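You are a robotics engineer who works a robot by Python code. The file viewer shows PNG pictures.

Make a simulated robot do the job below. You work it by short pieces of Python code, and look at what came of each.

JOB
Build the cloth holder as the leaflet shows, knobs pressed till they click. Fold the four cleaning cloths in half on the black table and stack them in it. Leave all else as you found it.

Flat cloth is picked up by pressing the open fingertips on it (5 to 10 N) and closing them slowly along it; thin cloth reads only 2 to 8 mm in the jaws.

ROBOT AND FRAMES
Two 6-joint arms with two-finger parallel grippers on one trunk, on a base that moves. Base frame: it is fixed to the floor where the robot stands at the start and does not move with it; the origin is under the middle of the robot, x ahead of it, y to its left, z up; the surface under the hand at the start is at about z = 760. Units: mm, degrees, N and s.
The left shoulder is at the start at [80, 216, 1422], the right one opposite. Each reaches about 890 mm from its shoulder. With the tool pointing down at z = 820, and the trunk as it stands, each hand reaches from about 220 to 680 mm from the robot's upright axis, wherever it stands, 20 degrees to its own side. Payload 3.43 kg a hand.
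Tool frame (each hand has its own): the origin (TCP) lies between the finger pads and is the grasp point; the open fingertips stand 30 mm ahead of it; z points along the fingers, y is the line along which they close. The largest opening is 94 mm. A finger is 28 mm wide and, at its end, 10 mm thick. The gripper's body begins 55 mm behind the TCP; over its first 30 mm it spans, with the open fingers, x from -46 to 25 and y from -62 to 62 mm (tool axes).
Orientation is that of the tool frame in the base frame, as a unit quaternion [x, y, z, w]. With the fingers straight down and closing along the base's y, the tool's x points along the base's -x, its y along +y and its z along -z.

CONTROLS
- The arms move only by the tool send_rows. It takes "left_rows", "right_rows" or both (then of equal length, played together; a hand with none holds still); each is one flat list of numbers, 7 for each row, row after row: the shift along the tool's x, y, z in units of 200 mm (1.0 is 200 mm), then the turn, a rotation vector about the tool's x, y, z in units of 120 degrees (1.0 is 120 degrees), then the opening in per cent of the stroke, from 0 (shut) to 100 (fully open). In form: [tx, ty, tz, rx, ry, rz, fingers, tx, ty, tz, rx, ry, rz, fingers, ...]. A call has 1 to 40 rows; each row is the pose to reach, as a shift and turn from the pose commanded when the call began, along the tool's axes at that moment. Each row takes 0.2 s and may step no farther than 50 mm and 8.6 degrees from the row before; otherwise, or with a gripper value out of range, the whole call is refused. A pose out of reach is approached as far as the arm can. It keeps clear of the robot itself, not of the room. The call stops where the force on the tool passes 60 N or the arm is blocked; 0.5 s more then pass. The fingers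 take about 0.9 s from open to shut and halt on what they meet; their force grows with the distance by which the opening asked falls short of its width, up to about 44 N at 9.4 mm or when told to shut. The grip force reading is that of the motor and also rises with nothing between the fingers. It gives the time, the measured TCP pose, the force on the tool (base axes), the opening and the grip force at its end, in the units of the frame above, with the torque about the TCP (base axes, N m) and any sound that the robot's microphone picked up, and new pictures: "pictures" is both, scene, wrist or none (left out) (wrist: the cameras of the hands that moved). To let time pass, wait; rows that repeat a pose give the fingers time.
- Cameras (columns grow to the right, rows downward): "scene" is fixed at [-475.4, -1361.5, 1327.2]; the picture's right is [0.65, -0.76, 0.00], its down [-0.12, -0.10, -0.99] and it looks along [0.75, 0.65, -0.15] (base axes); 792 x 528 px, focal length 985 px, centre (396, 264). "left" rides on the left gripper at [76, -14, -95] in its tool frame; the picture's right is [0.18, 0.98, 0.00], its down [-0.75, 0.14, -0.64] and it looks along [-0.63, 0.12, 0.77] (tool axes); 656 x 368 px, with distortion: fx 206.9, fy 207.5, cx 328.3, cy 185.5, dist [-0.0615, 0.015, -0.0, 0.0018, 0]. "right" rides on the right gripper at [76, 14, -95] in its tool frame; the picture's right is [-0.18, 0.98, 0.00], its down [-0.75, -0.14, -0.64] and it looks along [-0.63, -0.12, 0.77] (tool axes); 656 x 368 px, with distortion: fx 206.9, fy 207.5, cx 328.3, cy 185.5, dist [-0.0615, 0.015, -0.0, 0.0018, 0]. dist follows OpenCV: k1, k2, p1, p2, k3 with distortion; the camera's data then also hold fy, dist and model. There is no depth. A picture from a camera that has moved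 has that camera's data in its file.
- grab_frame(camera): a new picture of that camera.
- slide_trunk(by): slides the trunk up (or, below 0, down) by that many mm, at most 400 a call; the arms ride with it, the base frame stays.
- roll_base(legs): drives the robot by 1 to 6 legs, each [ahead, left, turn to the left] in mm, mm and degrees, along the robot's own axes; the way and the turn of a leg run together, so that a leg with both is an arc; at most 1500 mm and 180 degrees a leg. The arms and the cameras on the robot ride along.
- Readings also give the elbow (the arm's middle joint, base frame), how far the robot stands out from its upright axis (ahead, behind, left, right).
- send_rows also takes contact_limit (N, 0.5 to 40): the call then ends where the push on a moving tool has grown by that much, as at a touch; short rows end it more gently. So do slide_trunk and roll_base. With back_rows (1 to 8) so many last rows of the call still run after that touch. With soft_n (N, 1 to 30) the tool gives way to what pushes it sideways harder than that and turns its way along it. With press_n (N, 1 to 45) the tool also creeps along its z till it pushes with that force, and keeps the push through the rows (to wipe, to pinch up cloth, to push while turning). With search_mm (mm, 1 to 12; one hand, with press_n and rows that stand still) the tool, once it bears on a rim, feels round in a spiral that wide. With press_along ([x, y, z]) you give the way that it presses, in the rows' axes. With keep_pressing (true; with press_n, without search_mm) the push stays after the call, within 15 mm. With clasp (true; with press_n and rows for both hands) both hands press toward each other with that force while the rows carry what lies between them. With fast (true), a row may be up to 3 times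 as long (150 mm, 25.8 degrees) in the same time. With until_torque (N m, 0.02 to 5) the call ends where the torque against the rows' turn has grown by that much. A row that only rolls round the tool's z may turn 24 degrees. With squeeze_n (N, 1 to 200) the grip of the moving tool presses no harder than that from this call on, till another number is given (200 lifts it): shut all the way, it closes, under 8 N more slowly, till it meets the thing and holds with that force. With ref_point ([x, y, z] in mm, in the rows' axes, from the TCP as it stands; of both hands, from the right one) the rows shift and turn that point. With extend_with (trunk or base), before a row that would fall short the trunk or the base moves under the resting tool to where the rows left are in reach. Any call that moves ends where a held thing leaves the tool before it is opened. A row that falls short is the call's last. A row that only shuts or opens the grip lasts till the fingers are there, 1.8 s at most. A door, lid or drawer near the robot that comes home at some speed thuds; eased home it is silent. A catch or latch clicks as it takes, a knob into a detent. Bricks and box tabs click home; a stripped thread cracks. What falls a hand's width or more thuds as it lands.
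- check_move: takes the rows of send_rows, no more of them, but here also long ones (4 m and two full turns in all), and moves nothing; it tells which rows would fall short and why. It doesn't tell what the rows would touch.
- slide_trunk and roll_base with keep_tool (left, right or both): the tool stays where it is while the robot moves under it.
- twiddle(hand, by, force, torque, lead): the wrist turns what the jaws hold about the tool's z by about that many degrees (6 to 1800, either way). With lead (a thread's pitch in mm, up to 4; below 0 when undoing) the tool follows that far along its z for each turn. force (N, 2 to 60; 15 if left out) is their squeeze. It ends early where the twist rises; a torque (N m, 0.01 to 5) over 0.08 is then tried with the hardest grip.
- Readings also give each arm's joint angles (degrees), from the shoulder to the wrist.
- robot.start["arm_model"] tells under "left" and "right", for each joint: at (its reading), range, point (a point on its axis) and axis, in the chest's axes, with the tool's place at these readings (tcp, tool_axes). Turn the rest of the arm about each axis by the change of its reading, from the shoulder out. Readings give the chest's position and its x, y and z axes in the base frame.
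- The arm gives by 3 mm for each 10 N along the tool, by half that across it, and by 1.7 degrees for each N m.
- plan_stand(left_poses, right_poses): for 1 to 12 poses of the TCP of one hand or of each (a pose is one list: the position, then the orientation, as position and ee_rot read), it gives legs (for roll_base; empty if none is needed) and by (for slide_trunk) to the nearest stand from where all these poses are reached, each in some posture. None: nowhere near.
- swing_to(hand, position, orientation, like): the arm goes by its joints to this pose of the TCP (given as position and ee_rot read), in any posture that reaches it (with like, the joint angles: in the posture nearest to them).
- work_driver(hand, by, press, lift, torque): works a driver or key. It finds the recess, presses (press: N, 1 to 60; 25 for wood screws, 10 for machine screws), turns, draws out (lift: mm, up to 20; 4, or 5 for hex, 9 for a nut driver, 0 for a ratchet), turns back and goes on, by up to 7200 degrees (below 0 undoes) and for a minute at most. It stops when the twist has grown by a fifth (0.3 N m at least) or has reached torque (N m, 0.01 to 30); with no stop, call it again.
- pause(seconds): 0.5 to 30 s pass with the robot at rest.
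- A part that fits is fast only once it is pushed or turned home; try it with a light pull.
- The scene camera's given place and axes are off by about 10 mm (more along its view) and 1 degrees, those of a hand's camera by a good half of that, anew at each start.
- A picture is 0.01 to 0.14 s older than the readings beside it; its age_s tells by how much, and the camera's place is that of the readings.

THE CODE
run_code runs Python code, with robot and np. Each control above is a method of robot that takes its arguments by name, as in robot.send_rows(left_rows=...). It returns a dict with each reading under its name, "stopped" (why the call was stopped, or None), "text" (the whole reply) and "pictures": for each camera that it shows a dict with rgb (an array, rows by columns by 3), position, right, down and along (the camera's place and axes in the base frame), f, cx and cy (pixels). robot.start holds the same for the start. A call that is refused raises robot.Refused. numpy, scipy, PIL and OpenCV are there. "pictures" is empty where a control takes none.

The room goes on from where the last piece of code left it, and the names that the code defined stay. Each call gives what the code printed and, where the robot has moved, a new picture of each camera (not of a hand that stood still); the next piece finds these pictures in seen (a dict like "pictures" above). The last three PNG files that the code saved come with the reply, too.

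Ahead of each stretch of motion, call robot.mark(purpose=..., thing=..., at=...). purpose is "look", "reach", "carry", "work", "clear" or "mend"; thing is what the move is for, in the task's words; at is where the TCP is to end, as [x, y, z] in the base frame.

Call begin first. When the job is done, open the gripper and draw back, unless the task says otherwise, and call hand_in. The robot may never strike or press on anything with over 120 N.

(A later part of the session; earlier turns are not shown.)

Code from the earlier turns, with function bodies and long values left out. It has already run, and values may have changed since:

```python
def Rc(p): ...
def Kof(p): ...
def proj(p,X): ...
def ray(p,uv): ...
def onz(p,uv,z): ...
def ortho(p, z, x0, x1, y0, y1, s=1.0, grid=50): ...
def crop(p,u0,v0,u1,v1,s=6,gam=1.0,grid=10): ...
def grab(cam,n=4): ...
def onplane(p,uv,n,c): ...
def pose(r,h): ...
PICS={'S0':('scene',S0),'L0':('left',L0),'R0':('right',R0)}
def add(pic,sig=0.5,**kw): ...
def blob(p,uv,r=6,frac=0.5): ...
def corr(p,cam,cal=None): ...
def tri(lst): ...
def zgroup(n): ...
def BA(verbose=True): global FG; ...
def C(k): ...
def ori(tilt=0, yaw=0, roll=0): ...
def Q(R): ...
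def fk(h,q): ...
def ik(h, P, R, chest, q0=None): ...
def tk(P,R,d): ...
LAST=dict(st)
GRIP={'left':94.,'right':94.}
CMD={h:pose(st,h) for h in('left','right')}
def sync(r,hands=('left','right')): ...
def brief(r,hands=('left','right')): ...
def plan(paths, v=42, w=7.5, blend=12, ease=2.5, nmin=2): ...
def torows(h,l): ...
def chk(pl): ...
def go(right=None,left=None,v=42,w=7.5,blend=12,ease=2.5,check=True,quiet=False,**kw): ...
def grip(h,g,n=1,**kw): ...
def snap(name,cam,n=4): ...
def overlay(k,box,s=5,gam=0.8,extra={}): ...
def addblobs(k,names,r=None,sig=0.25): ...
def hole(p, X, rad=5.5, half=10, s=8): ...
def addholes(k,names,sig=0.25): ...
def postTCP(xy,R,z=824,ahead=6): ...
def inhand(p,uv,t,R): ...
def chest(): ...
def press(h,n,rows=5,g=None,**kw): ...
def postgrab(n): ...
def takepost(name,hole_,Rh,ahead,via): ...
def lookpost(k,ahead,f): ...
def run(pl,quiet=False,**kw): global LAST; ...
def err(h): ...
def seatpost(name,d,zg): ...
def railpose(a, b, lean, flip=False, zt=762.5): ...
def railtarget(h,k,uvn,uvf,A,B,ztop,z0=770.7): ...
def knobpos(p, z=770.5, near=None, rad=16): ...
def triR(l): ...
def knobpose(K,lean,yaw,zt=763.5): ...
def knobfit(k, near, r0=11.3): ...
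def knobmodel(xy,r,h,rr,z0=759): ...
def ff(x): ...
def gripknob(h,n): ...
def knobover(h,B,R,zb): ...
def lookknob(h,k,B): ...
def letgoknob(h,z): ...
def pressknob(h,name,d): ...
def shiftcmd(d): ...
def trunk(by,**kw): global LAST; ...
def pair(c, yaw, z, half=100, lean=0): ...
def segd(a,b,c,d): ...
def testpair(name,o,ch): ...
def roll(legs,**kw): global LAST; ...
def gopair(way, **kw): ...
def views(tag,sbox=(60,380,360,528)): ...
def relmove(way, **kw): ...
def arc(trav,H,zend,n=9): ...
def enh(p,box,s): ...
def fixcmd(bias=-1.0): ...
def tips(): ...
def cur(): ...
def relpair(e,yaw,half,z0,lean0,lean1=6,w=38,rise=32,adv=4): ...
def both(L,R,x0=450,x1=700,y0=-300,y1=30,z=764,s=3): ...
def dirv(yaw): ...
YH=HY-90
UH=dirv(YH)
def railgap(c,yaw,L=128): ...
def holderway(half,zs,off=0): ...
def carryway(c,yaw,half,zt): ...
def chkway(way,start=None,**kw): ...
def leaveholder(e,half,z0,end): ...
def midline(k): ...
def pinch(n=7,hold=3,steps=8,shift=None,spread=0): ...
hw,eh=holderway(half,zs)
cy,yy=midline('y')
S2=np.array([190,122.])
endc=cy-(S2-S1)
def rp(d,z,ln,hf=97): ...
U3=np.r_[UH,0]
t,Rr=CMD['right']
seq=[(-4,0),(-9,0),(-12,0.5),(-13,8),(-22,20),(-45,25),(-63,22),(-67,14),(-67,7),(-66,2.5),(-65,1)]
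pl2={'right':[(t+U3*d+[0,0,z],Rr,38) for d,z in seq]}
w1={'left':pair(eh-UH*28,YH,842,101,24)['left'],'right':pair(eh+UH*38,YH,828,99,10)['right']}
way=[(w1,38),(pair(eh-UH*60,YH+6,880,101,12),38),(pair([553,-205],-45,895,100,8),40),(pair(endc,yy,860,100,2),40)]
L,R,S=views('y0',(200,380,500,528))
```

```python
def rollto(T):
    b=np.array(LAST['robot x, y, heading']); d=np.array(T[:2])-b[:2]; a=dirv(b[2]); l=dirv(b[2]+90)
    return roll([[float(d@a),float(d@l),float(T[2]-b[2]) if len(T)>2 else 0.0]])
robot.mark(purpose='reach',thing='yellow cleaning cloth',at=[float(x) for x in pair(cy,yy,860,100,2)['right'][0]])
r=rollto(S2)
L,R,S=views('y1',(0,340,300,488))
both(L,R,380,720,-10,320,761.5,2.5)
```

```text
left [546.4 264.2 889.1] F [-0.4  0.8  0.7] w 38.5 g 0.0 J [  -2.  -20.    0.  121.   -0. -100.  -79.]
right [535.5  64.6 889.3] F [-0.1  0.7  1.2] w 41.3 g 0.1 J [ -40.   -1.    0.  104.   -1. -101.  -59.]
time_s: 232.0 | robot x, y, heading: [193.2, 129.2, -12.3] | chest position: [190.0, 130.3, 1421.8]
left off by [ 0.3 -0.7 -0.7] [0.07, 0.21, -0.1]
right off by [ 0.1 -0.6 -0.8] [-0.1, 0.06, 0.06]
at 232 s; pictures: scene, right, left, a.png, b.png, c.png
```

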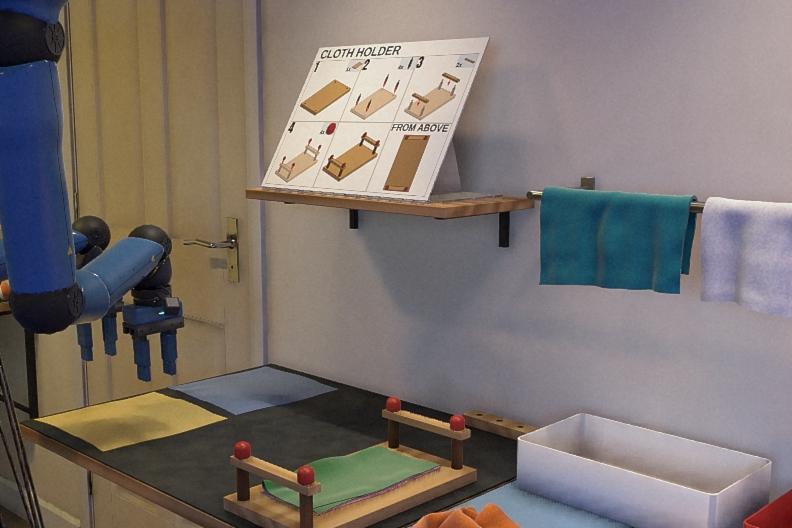

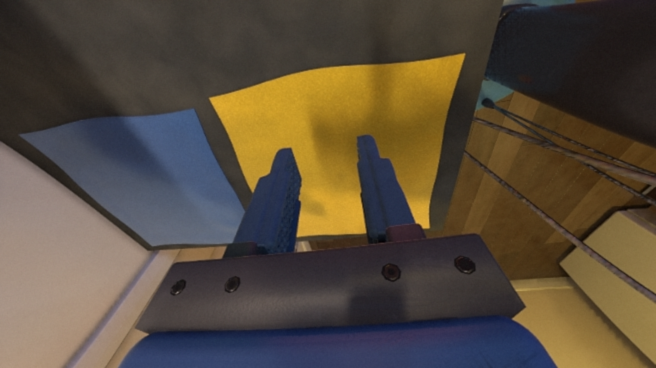

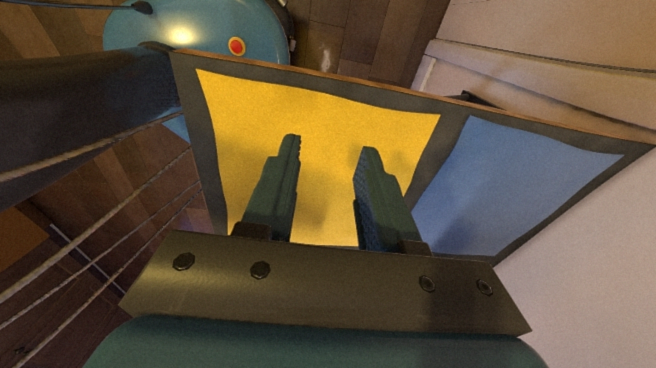

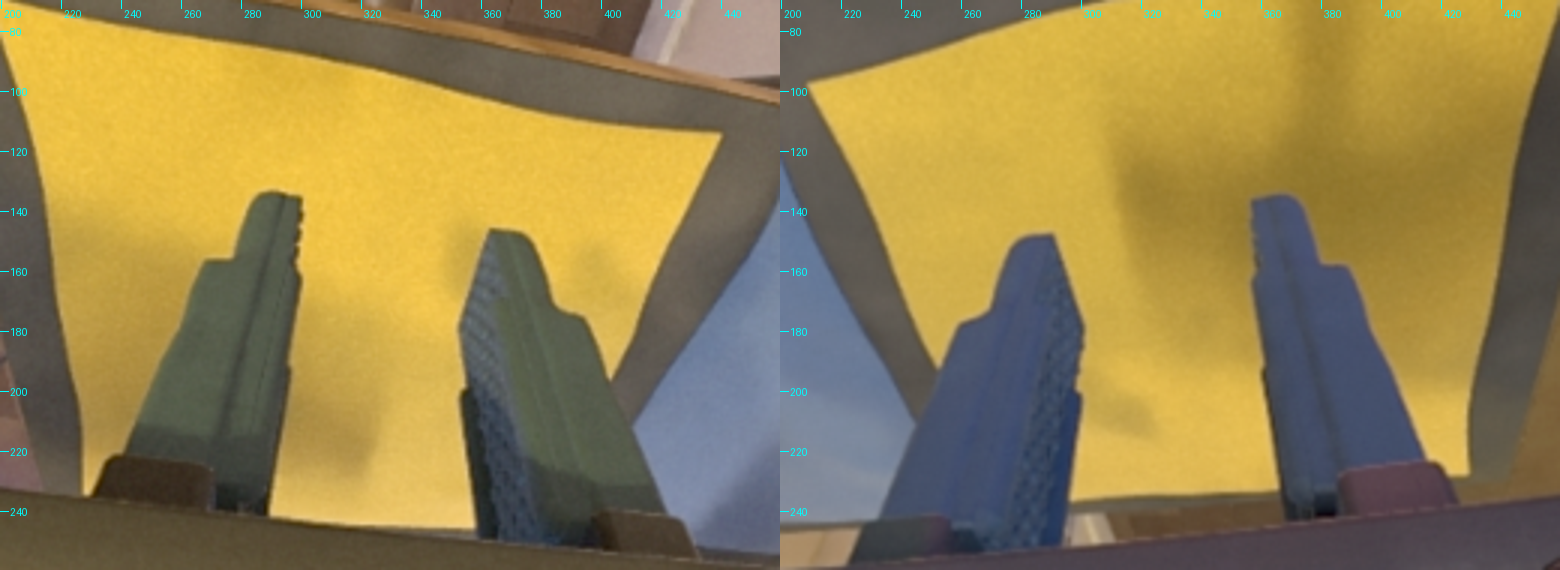

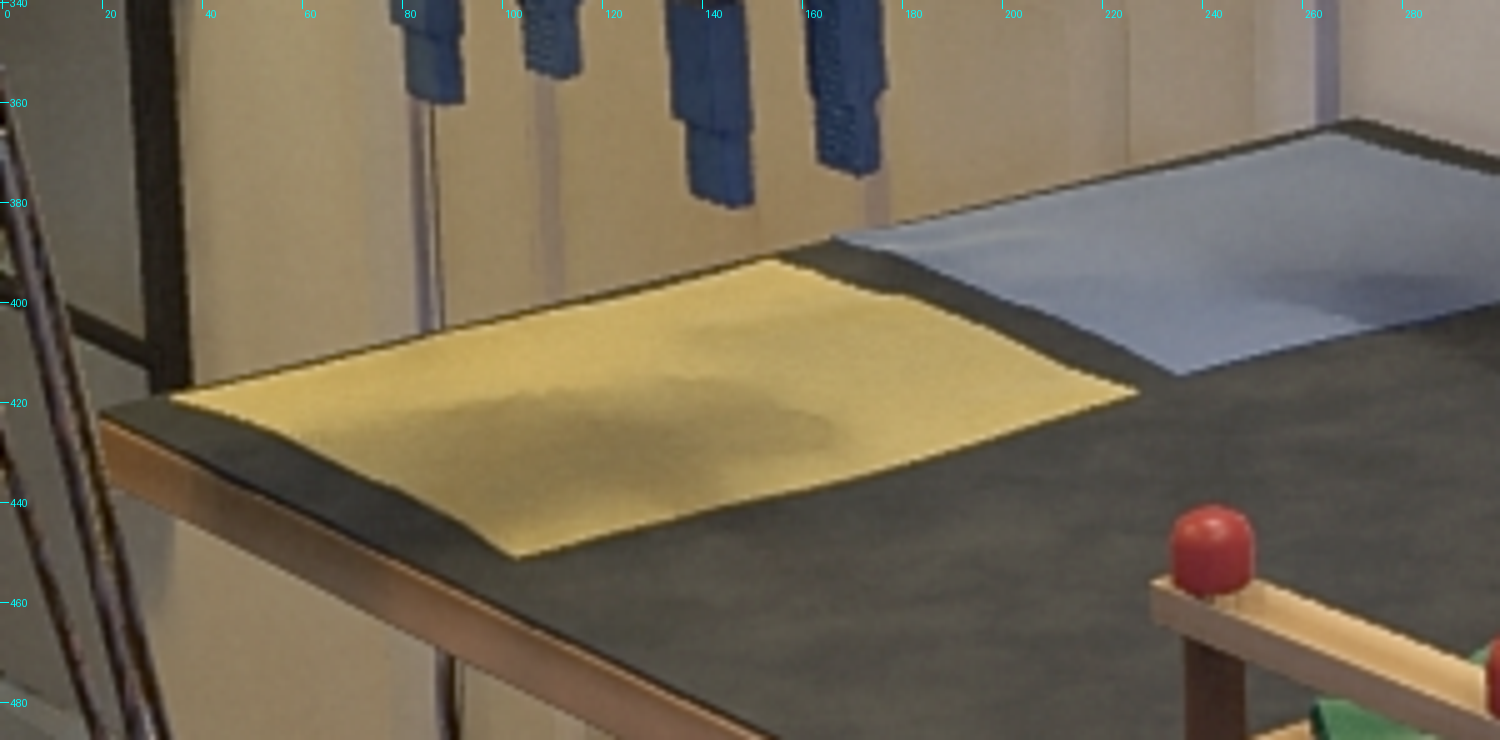

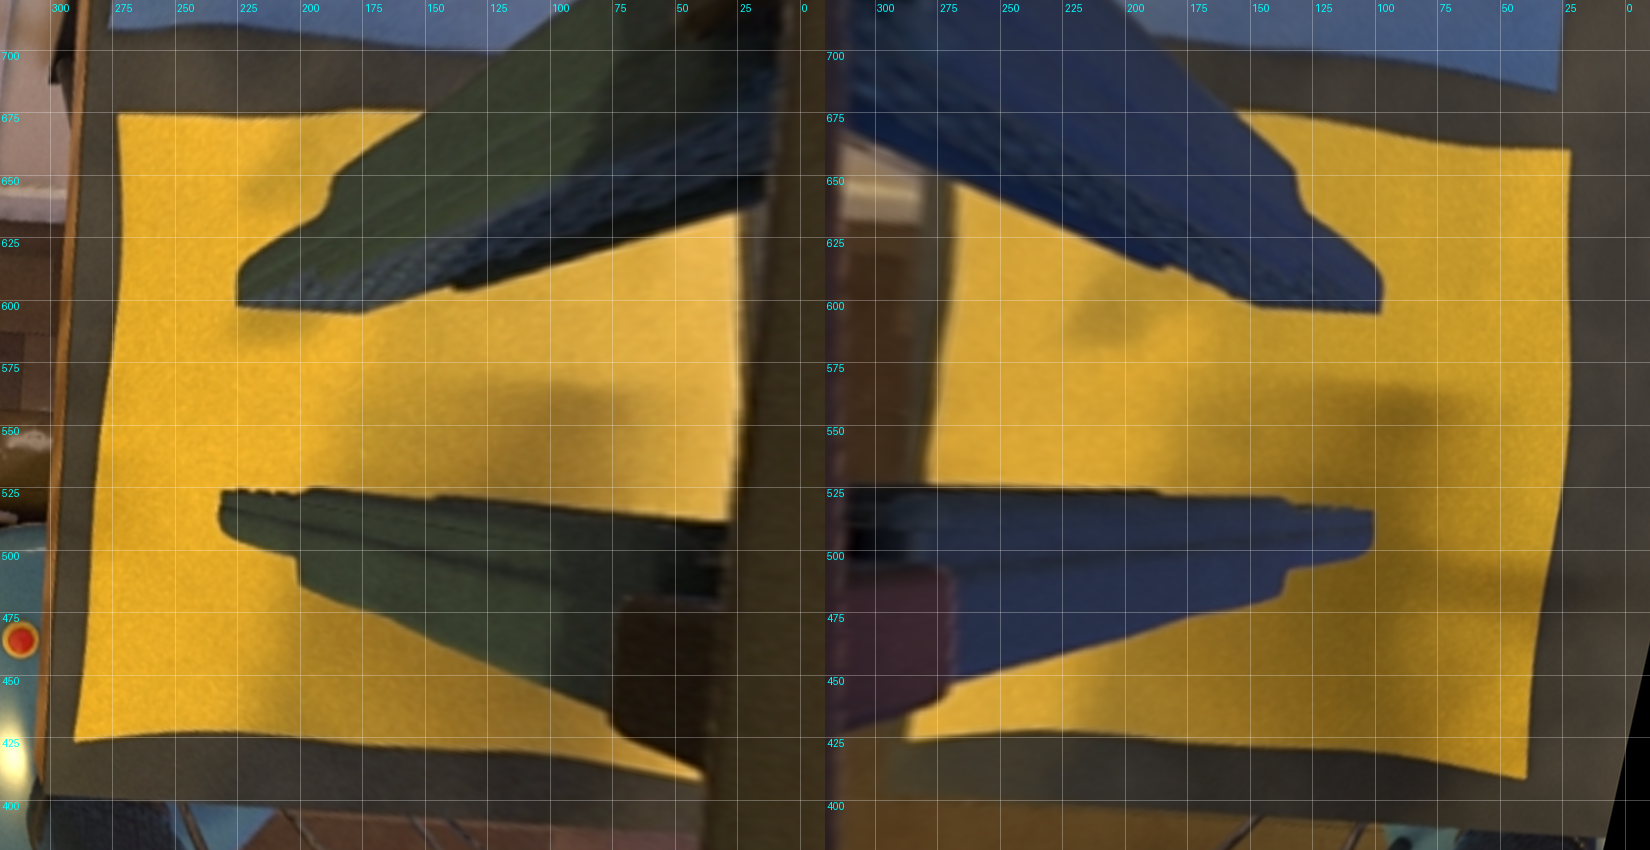

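```python
cy=np.array([542.6,152.5]); yy=-3.9; u=dirv(yy); u3=np.r_[u,0]
fixcmd()
robot.mark(purpose='reach',thing='yellow cleaning cloth',at=[float(x) for x in pair(cy,yy,765,100)['right'][0]])
gopair([(pair(cy,yy,800,100),40),(pair(cy,yy,765,100),40)],v=24)
err('left'); err('right')
robot.mark(purpose='work',thing='yellow cleaning cloth',at=[float(x) for x in pair(cy,yy,760,102)['right'][0]])
r=pinch(8,spread=2)
print(tips(),cur())
L,R,S=views('y2',(0,340,300,488))
```

```text
left [549.5 251.4 793.5] F [-0.9  0.9  0.2] w 38.5 g 0.1 J [ -4. -16.   0. 101.   0. -85. -77.]
right [536.5  51.5 794.1] F [ 0.7 -0.9 -0.3] w 41.3 g 0.0 J [-38.  -0.   0.  86.   0. -86. -61.]
time_s: 233.7 | left joints allow a turn about the tool's z of: [90.0, -250.0] | right joints allow a turn about the tool's z of: [230.0, -110.0] | robot x, y, heading: [193.3, 129.1, -12.3] | chest position: [190.2, 128.7, 1421.8]
left off by [ 0.1 -0.9 -1.5] [-0.07, 0.25, -0.23]
right off by [ 0.7 -1.2 -0.9] [-0.07, 0.41, 0.09]
left [549.7 252.4 791.7] F [-2.5 -0.2  0.5] w 28.0 g 0.1 J [ -4. -16.   0. 101.  -0. -85. -77.]
right [537.1  51.9 792.2] F [ 0.5 -0.1  1.1] w 22.0 g 1.3 J [-38.  -0.   0.  86.  -0. -86. -60.]
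time_s: 236.3 | left joints allow a turn about the tool's z of: [90.0, -250.0] | right joints allow a turn about the tool's z of: [230.0, -110.0] | robot x, y, heading: [193.3, 129.1, -12.3] | chest position: [189.9, 128.7, 1421.6] | stopped in row 5 (left hand): the held thing left the tool; the commanded pose is now the measured one
{'left': array([549.4, 252.4, 763. ]), 'right': array([535.7,  52. , 763. ])} (array([542.6, 152.2, 763. ]), np.float64(-3.90000000000002), np.float64(100.4463452844605))
at 236 s; pictures: scene, right, left, a.png, b.png
```

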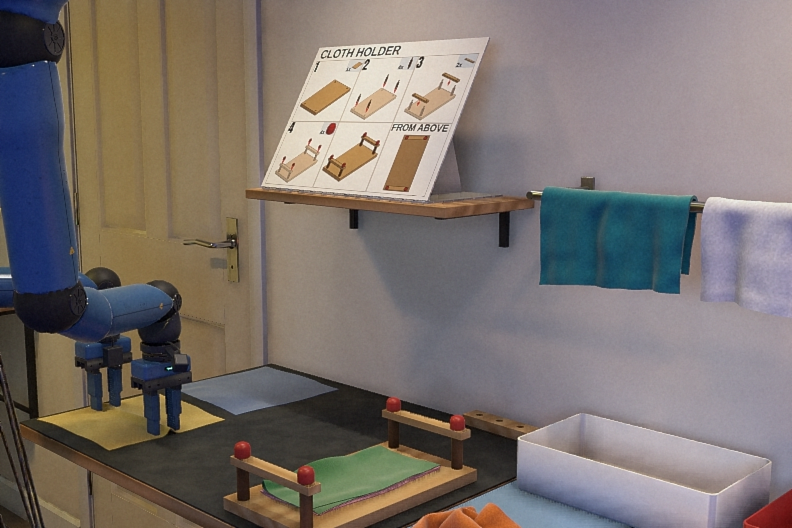

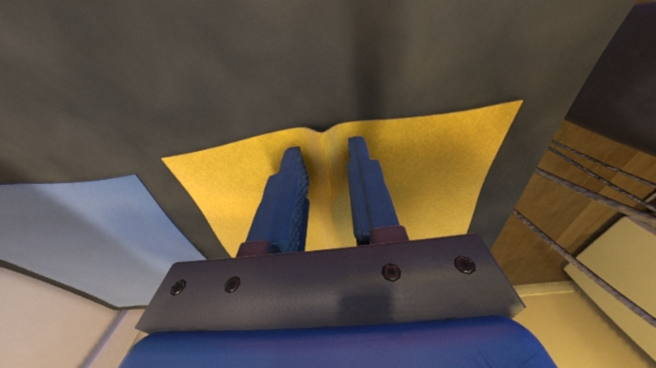

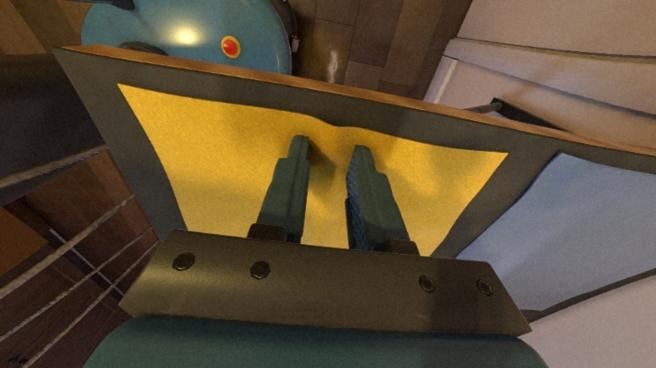

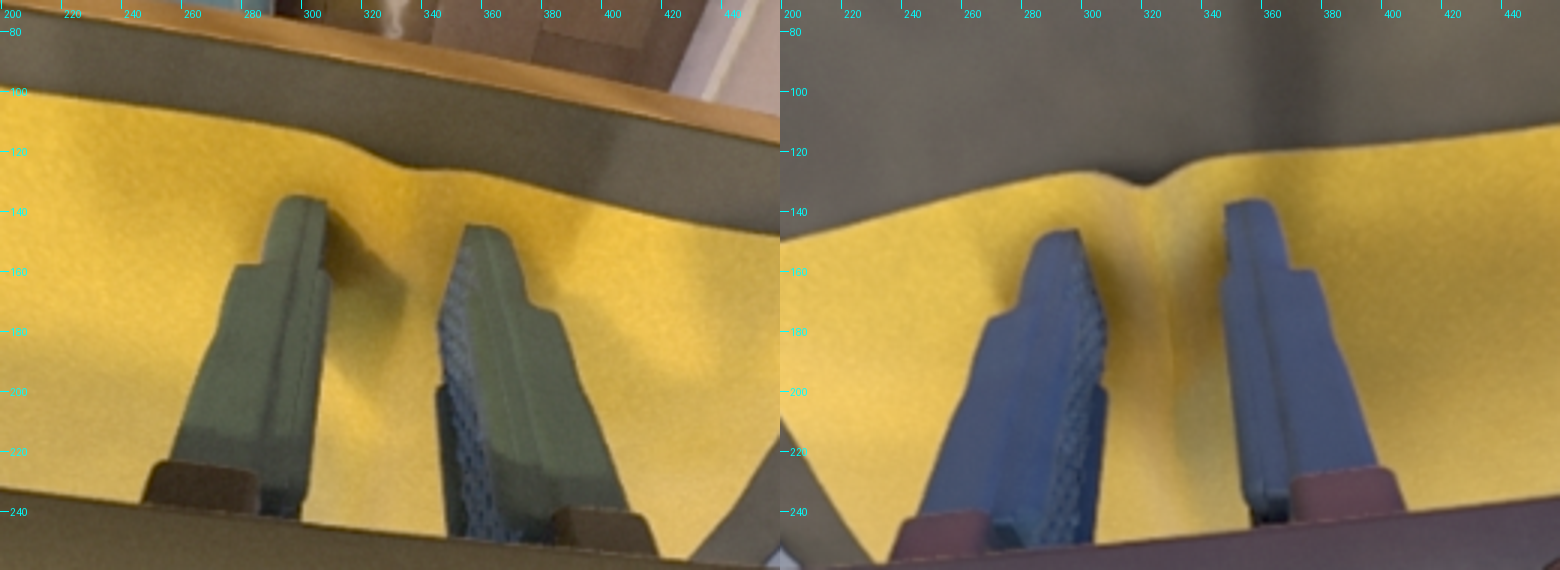

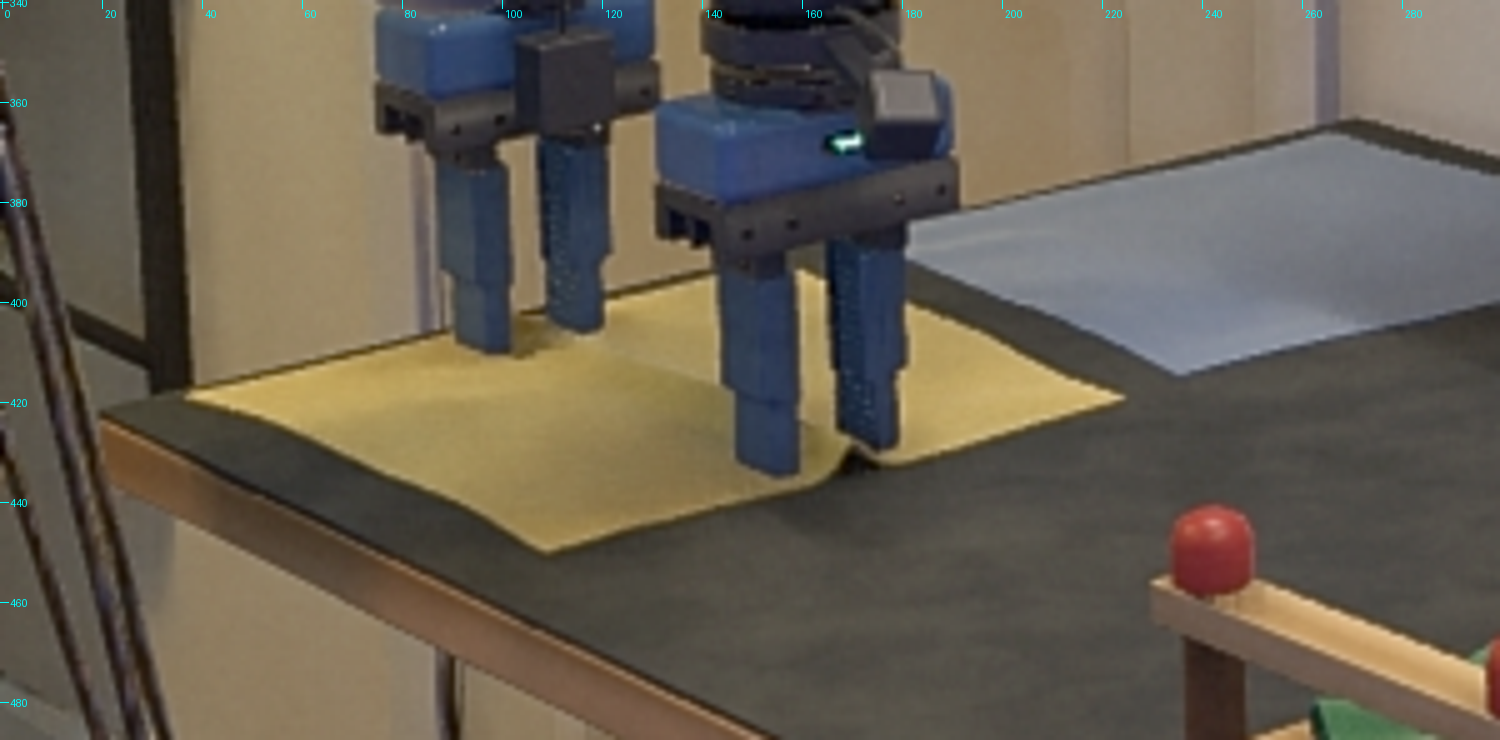

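```python
for h in CMD:
    CMD[h]=pose(LAST,h); GRIP[h]=float(LAST[h+'_width'])
print(GRIP)
robot.mark(purpose='work',thing='yellow cleaning cloth',at=[float(x) for x in pair(cy,yy,760,102)['right'][0]])
r=pinch(8,hold=3,steps=5,spread=1.5)
print(tips(),cur())
L,R,S=views('y3',(0,340,300,488))
```

```text
{'left': 28.0, 'right': 22.0}
left [549.6 252.3 791.4] F [-1.9 -4.2  7.9] w 2.4 g 18.2 J [ -4. -16.   0. 101.   0. -84. -77.]
right [537.   51.1 791.9] F [0.2 4.6 8.1] w 2.4 g 43.7 J [-38.   0.   0.  85.   0. -86. -61.]
time_s: 244.3 | left joints allow a turn about the tool's z of: [90.0, -250.0] | right joints allow a turn about the tool's z of: [230.0, -110.0] | robot x, y, heading: [193.2, 129.1, -12.3] | chest position: [188.6, 128.7, 1421.8]
{'left': array([549.6, 252.3, 759.4]), 'right': array([537. ,  51. , 759.9])} (array([543.3, 151.7, 759.7]), np.float64(-3.5562763944133735), np.float64(100.88625655068738))
at 244 s; pictures: scene, right, left, a.png, b.png
```

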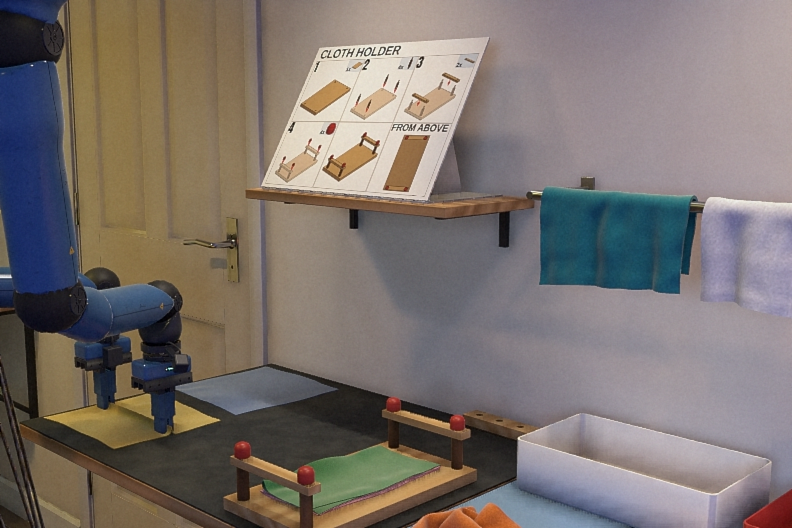

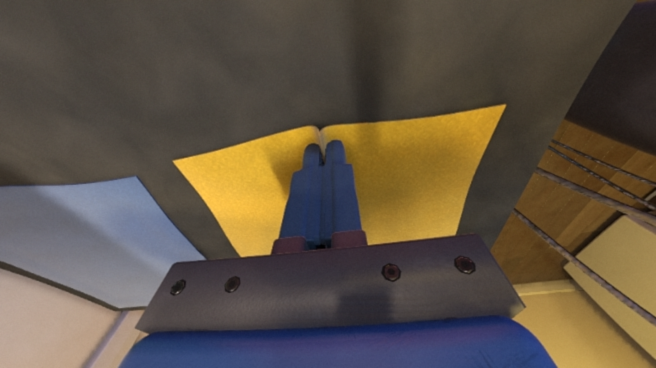

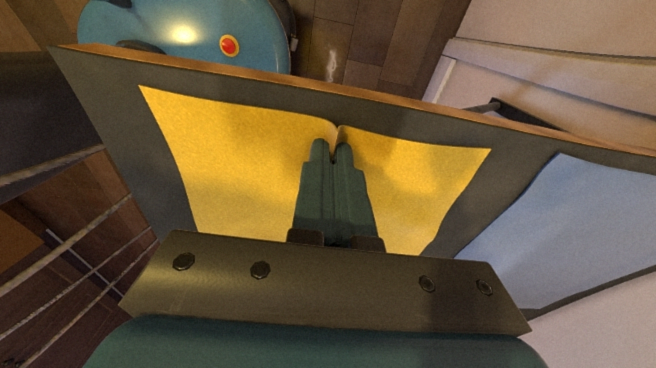

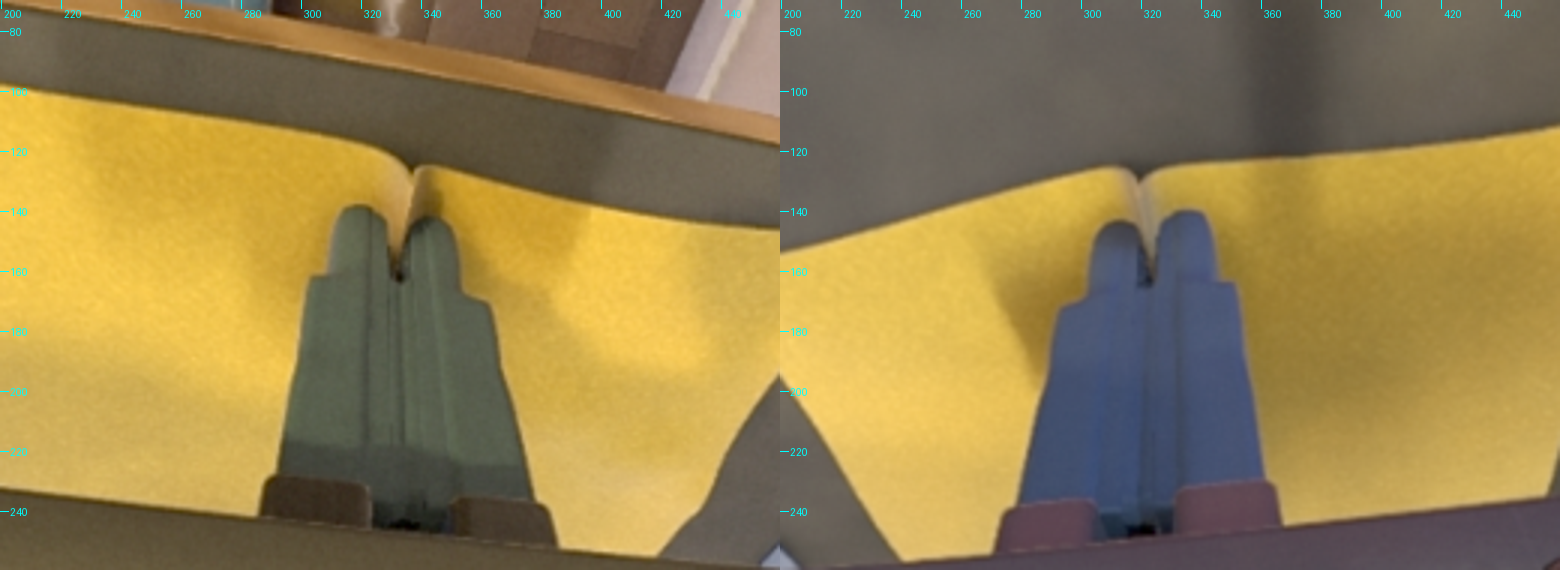

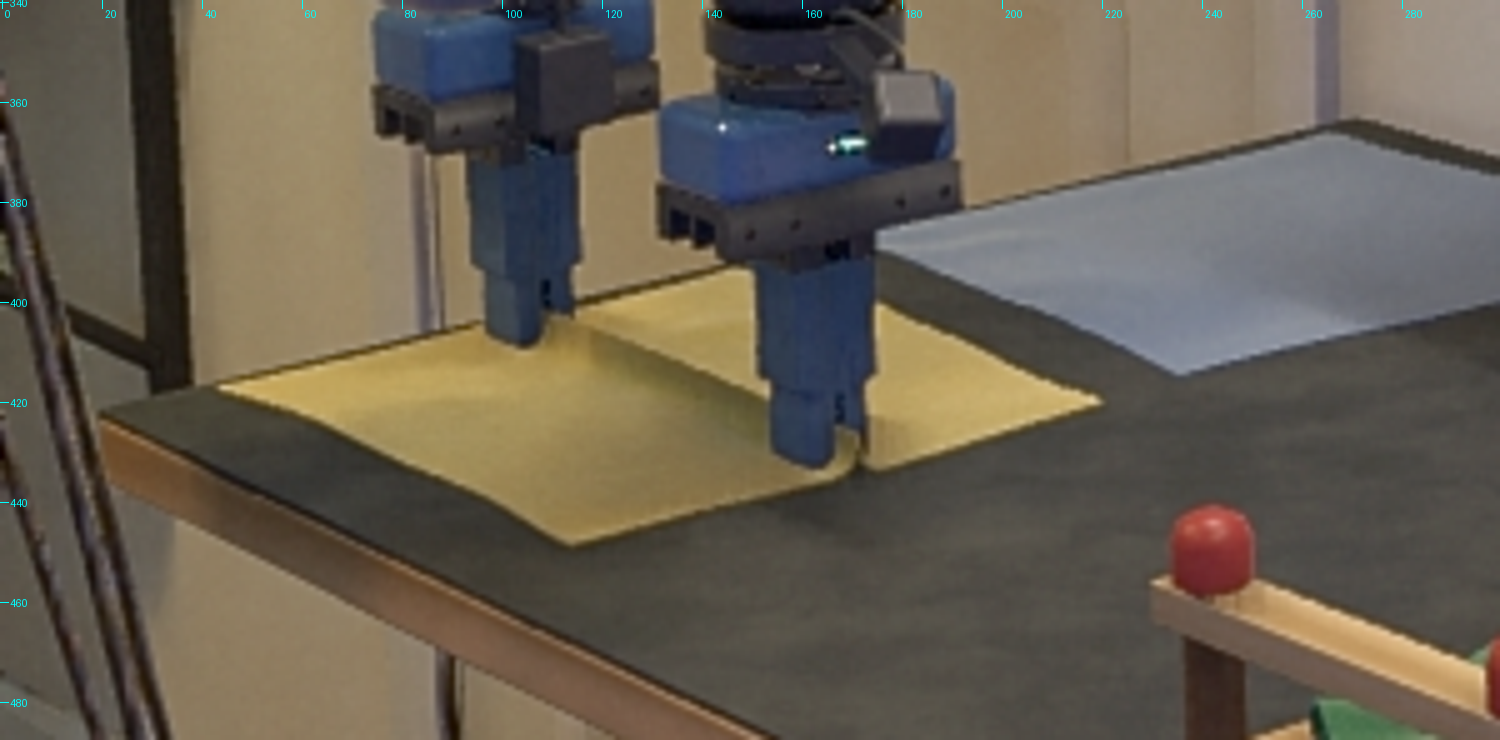

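```python
c,_,_=cur(); half=101.5; ey=np.array([524.,143.])
way=[(pair(c[:2],yy,800,half,0),0),(pair(c[:2]+u*10,yy,860,half,2),0),(pair(ey+u*62+[0,4],yy,893,half,5),0),(pair(ey+u*112,yy,893,half,6),0)]
robot.mark(purpose='work',thing='fold the yellow cleaning cloth',at=[float(x) for x in way[-1][0]['right'][0]])
gopair(way,v=20,blend=14)
err('left'); err('right')
L,R,S=views('y4',(0,300,300,468))
```

```text
left [639.9 237.5 921.4] F [-1.8 -2.2 -1.3] w 2.4 g 17.9 J [  -3.   -5.    0.  114.   -1. -103.  -79.]
right [626.1  33.9 922.4] F [1.2 3.1 1.4] w 2.4 g 43.4 J [ -32.    9.    0.   98.   -2. -102.  -68.]
time_s: 247.4 | left joints allow a turn about the tool's z of: [90.0, -250.0] | right joints allow a turn about the tool's z of: [240.0, -100.0] | robot x, y, heading: [193.2, 129.1, -12.3] | chest position: [190.0, 128.8, 1421.8]
left off by [ 0.4  0.6 -1.4] [-0.1, 0.16, -0.25]
right off by [ 0.4 -0.4 -0.4] [0.45, 0.39, 0.19]
at 248 s; pictures: scene, right, left, a.png, b.png
```

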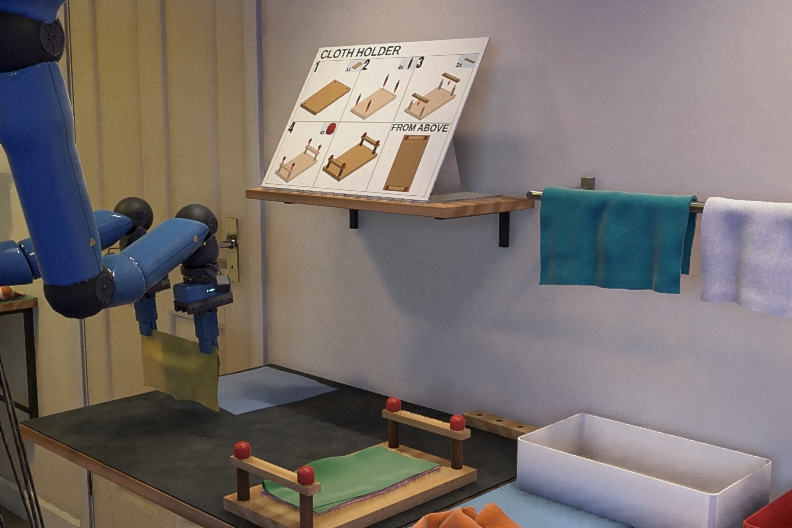

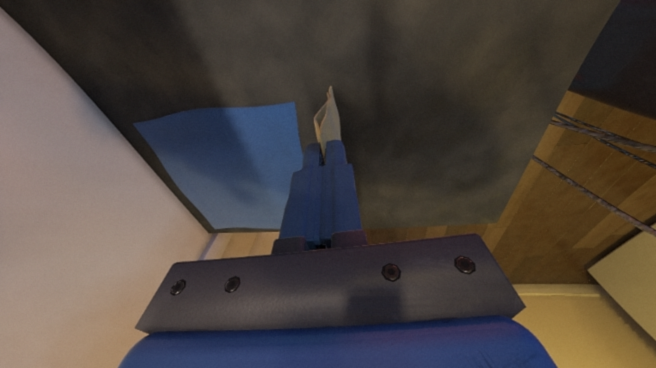

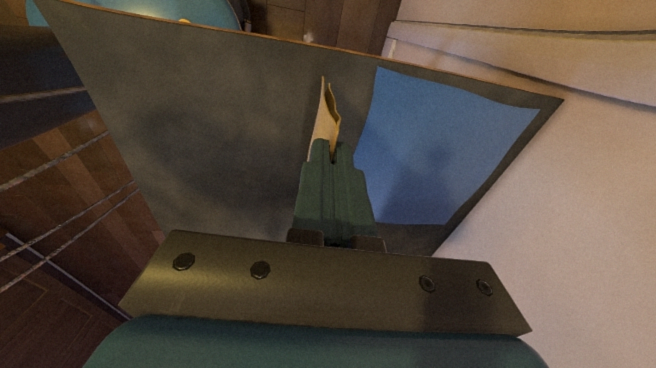

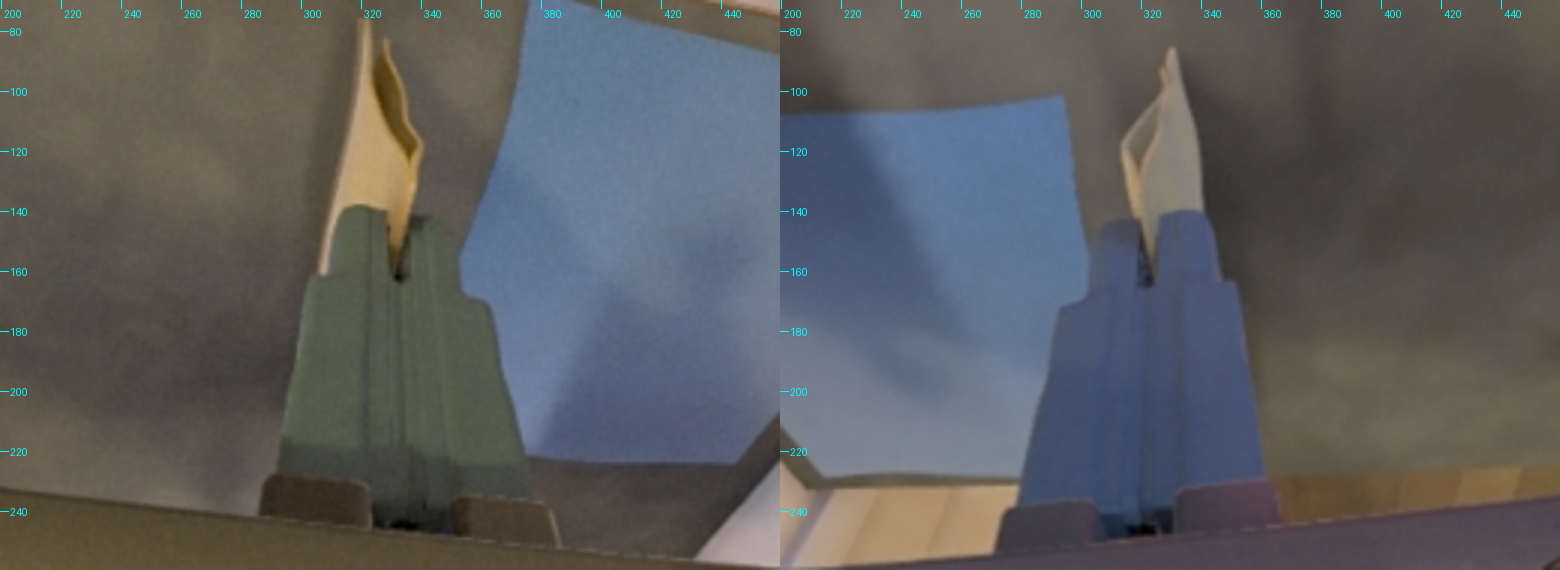

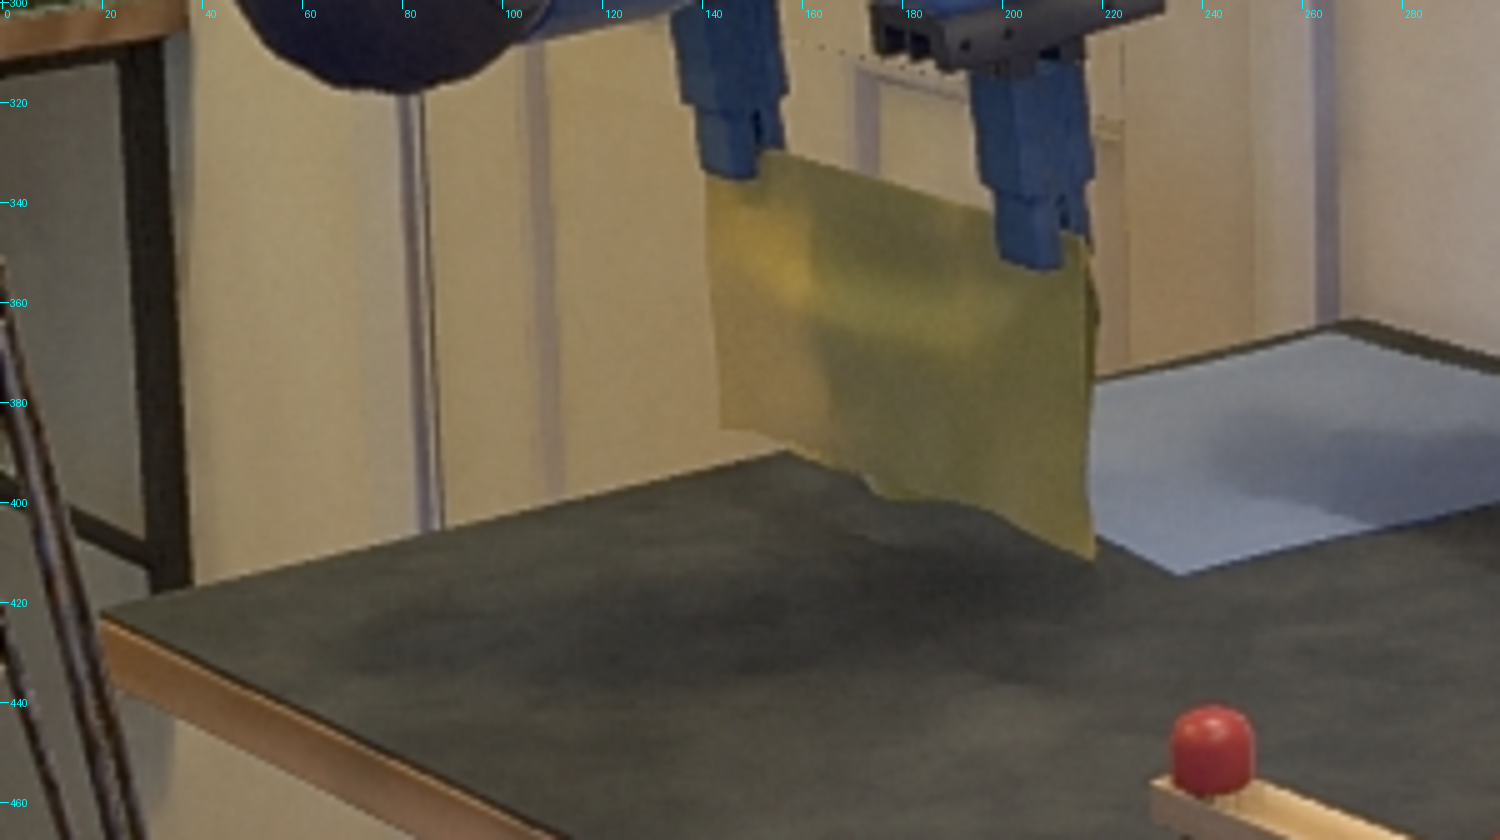

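```python
way=[(pair(ey+u*d,yy,z,half,ln),0) for d,z,ln in((114,876,6),(95,850,10),(55,815,18),(20,790,26),(0,778,30))]
robot.mark(purpose='work',thing='fold the yellow cleaning cloth',at=[float(x) for x in way[-1][0]['right'][0]])
gopair(way,v=18,blend=10)
L,R,S=views('y5',(0,340,300,488))
```

```text
left [516.7 245.5 802.8] F [ 0.7 -0.8  1.2] w 2.4 g 17.8 J [-22. -34.   0. 109. -19. -49. -50.]
right [502.8  42.5 803.4] F [2.6 3.  0.9] w 2.4 g 43.7 J [-52. -18.   0.  99. -22. -61. -39.]
time_s: 251.3 | left joints allow a turn about the tool's z of: [120.0, -220.0] | right joints allow a turn about the tool's z of: [210.0, -130.0] | robot x, y, heading: [193.3, 129.1, -12.3] | chest position: [190.3, 128.7, 1421.8]
at 251 s; pictures: scene, right, left, a.png, b.png
```

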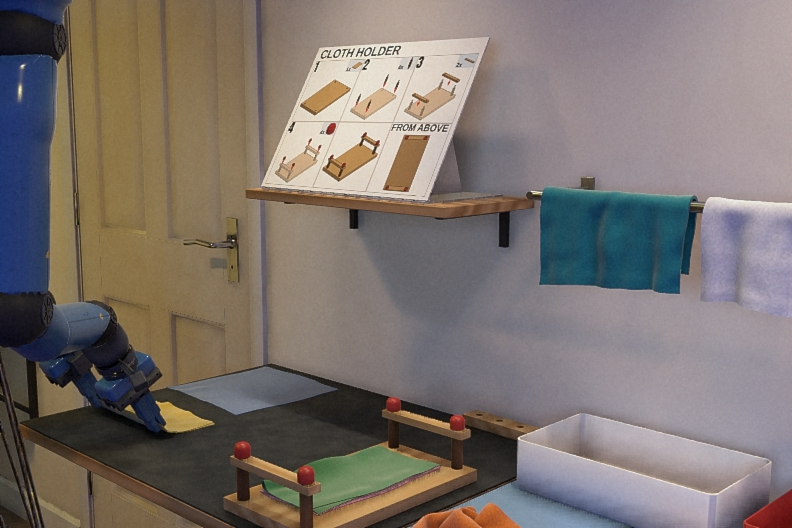

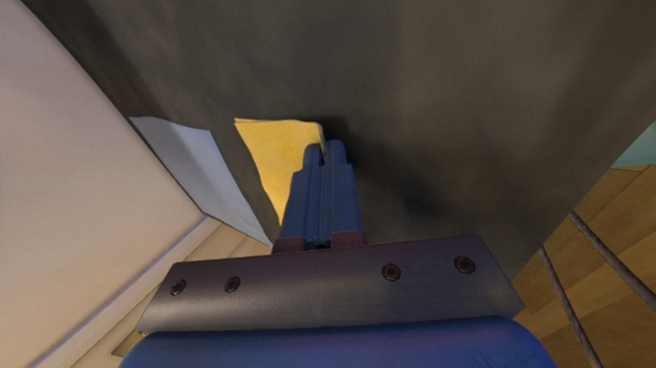

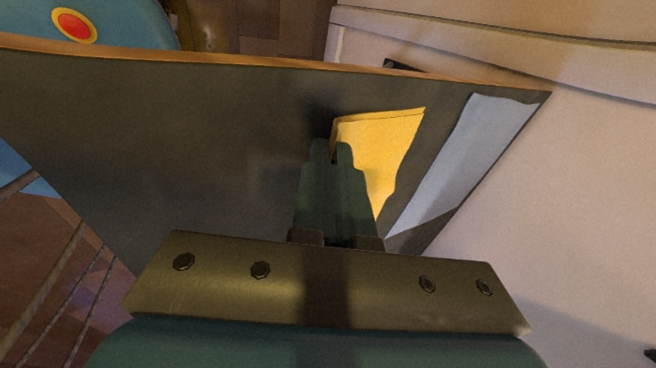

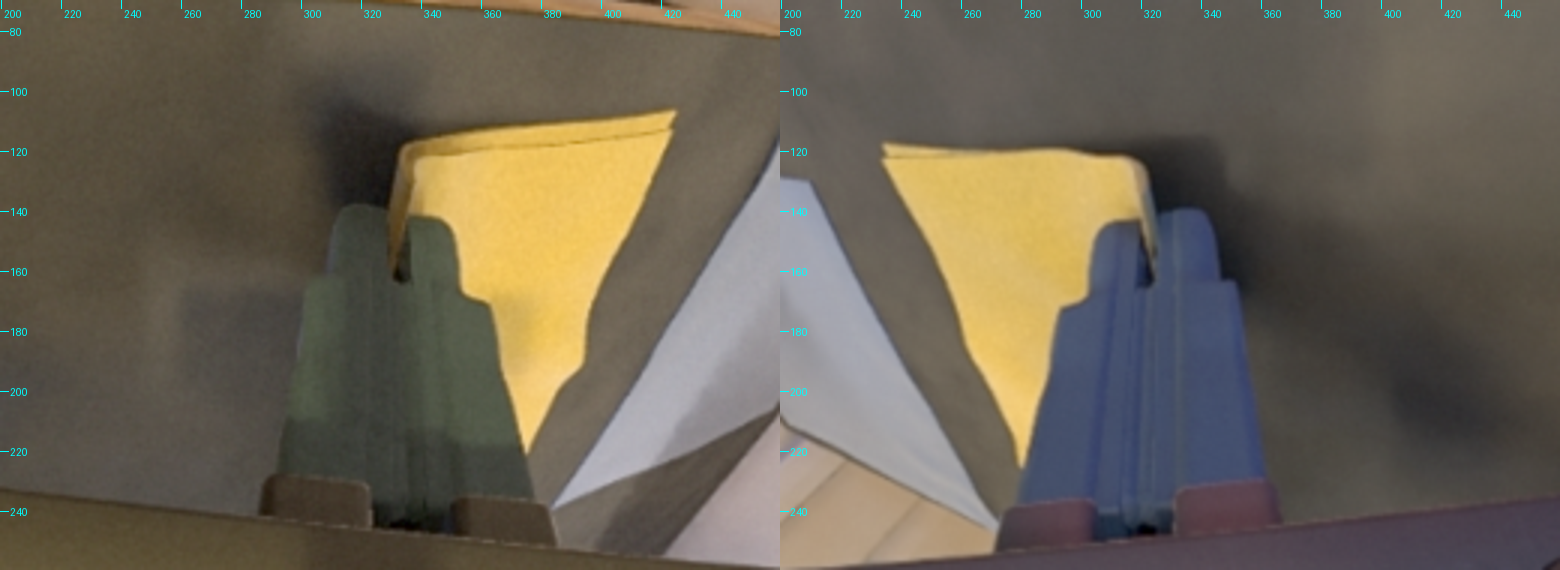

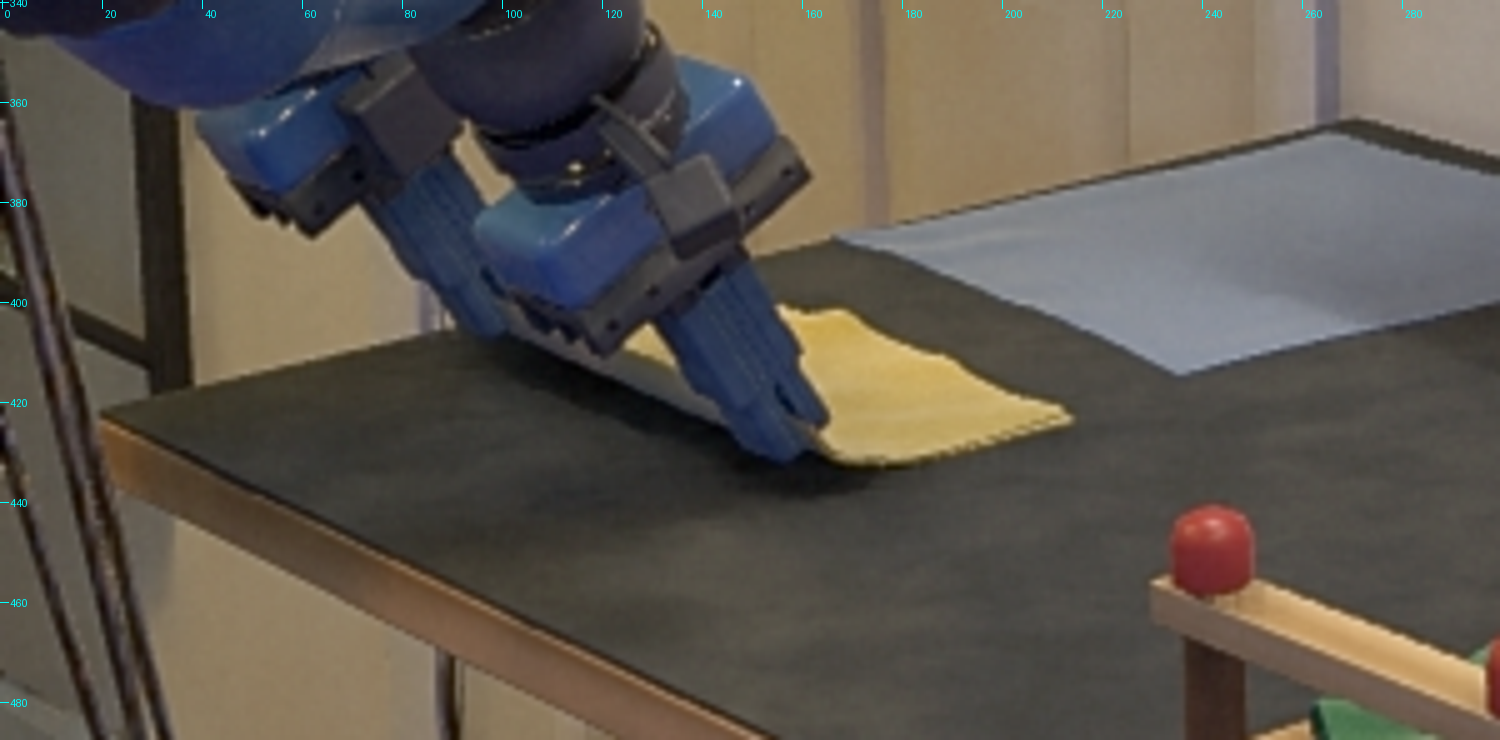

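```python
pl=relpair(ey,yy,half,778,30)
t=chk(pl); print(t[:300])
if 'every row' in t:
    robot.mark(purpose='clear',thing='yellow cleaning cloth',at=[float(x) for x in pl['right'][-1][0]])
    run(pl)
    L,R,S=views('y6',(0,340,300,488))
    both(L,R,470,690,-10,300,763,3)
```

```text
every row is in reach
left [532.3 244.9 835.2] F [-0.1  0.2 -0.4] w 37.8 g 0.0 J [ -9. -23.   0. 114.  -2. -84. -73.]
right [518.5  40.8 835.7] F [ 0.  -0.2  0.1] w 37.4 g 0.0 J [-40.  -7.   0. 101.  -3. -88. -59.]
time_s: 254.6 | left joints allow a turn about the tool's z of: [100.0, -240.0] | right joints allow a turn about the tool's z of: [230.0, -110.0] | robot x, y, heading: [193.3, 129.1, -12.3] | chest position: [190.0, 128.7, 1421.8]
at 255 s; pictures: scene, right, left, a.png, b.png, c.png
```

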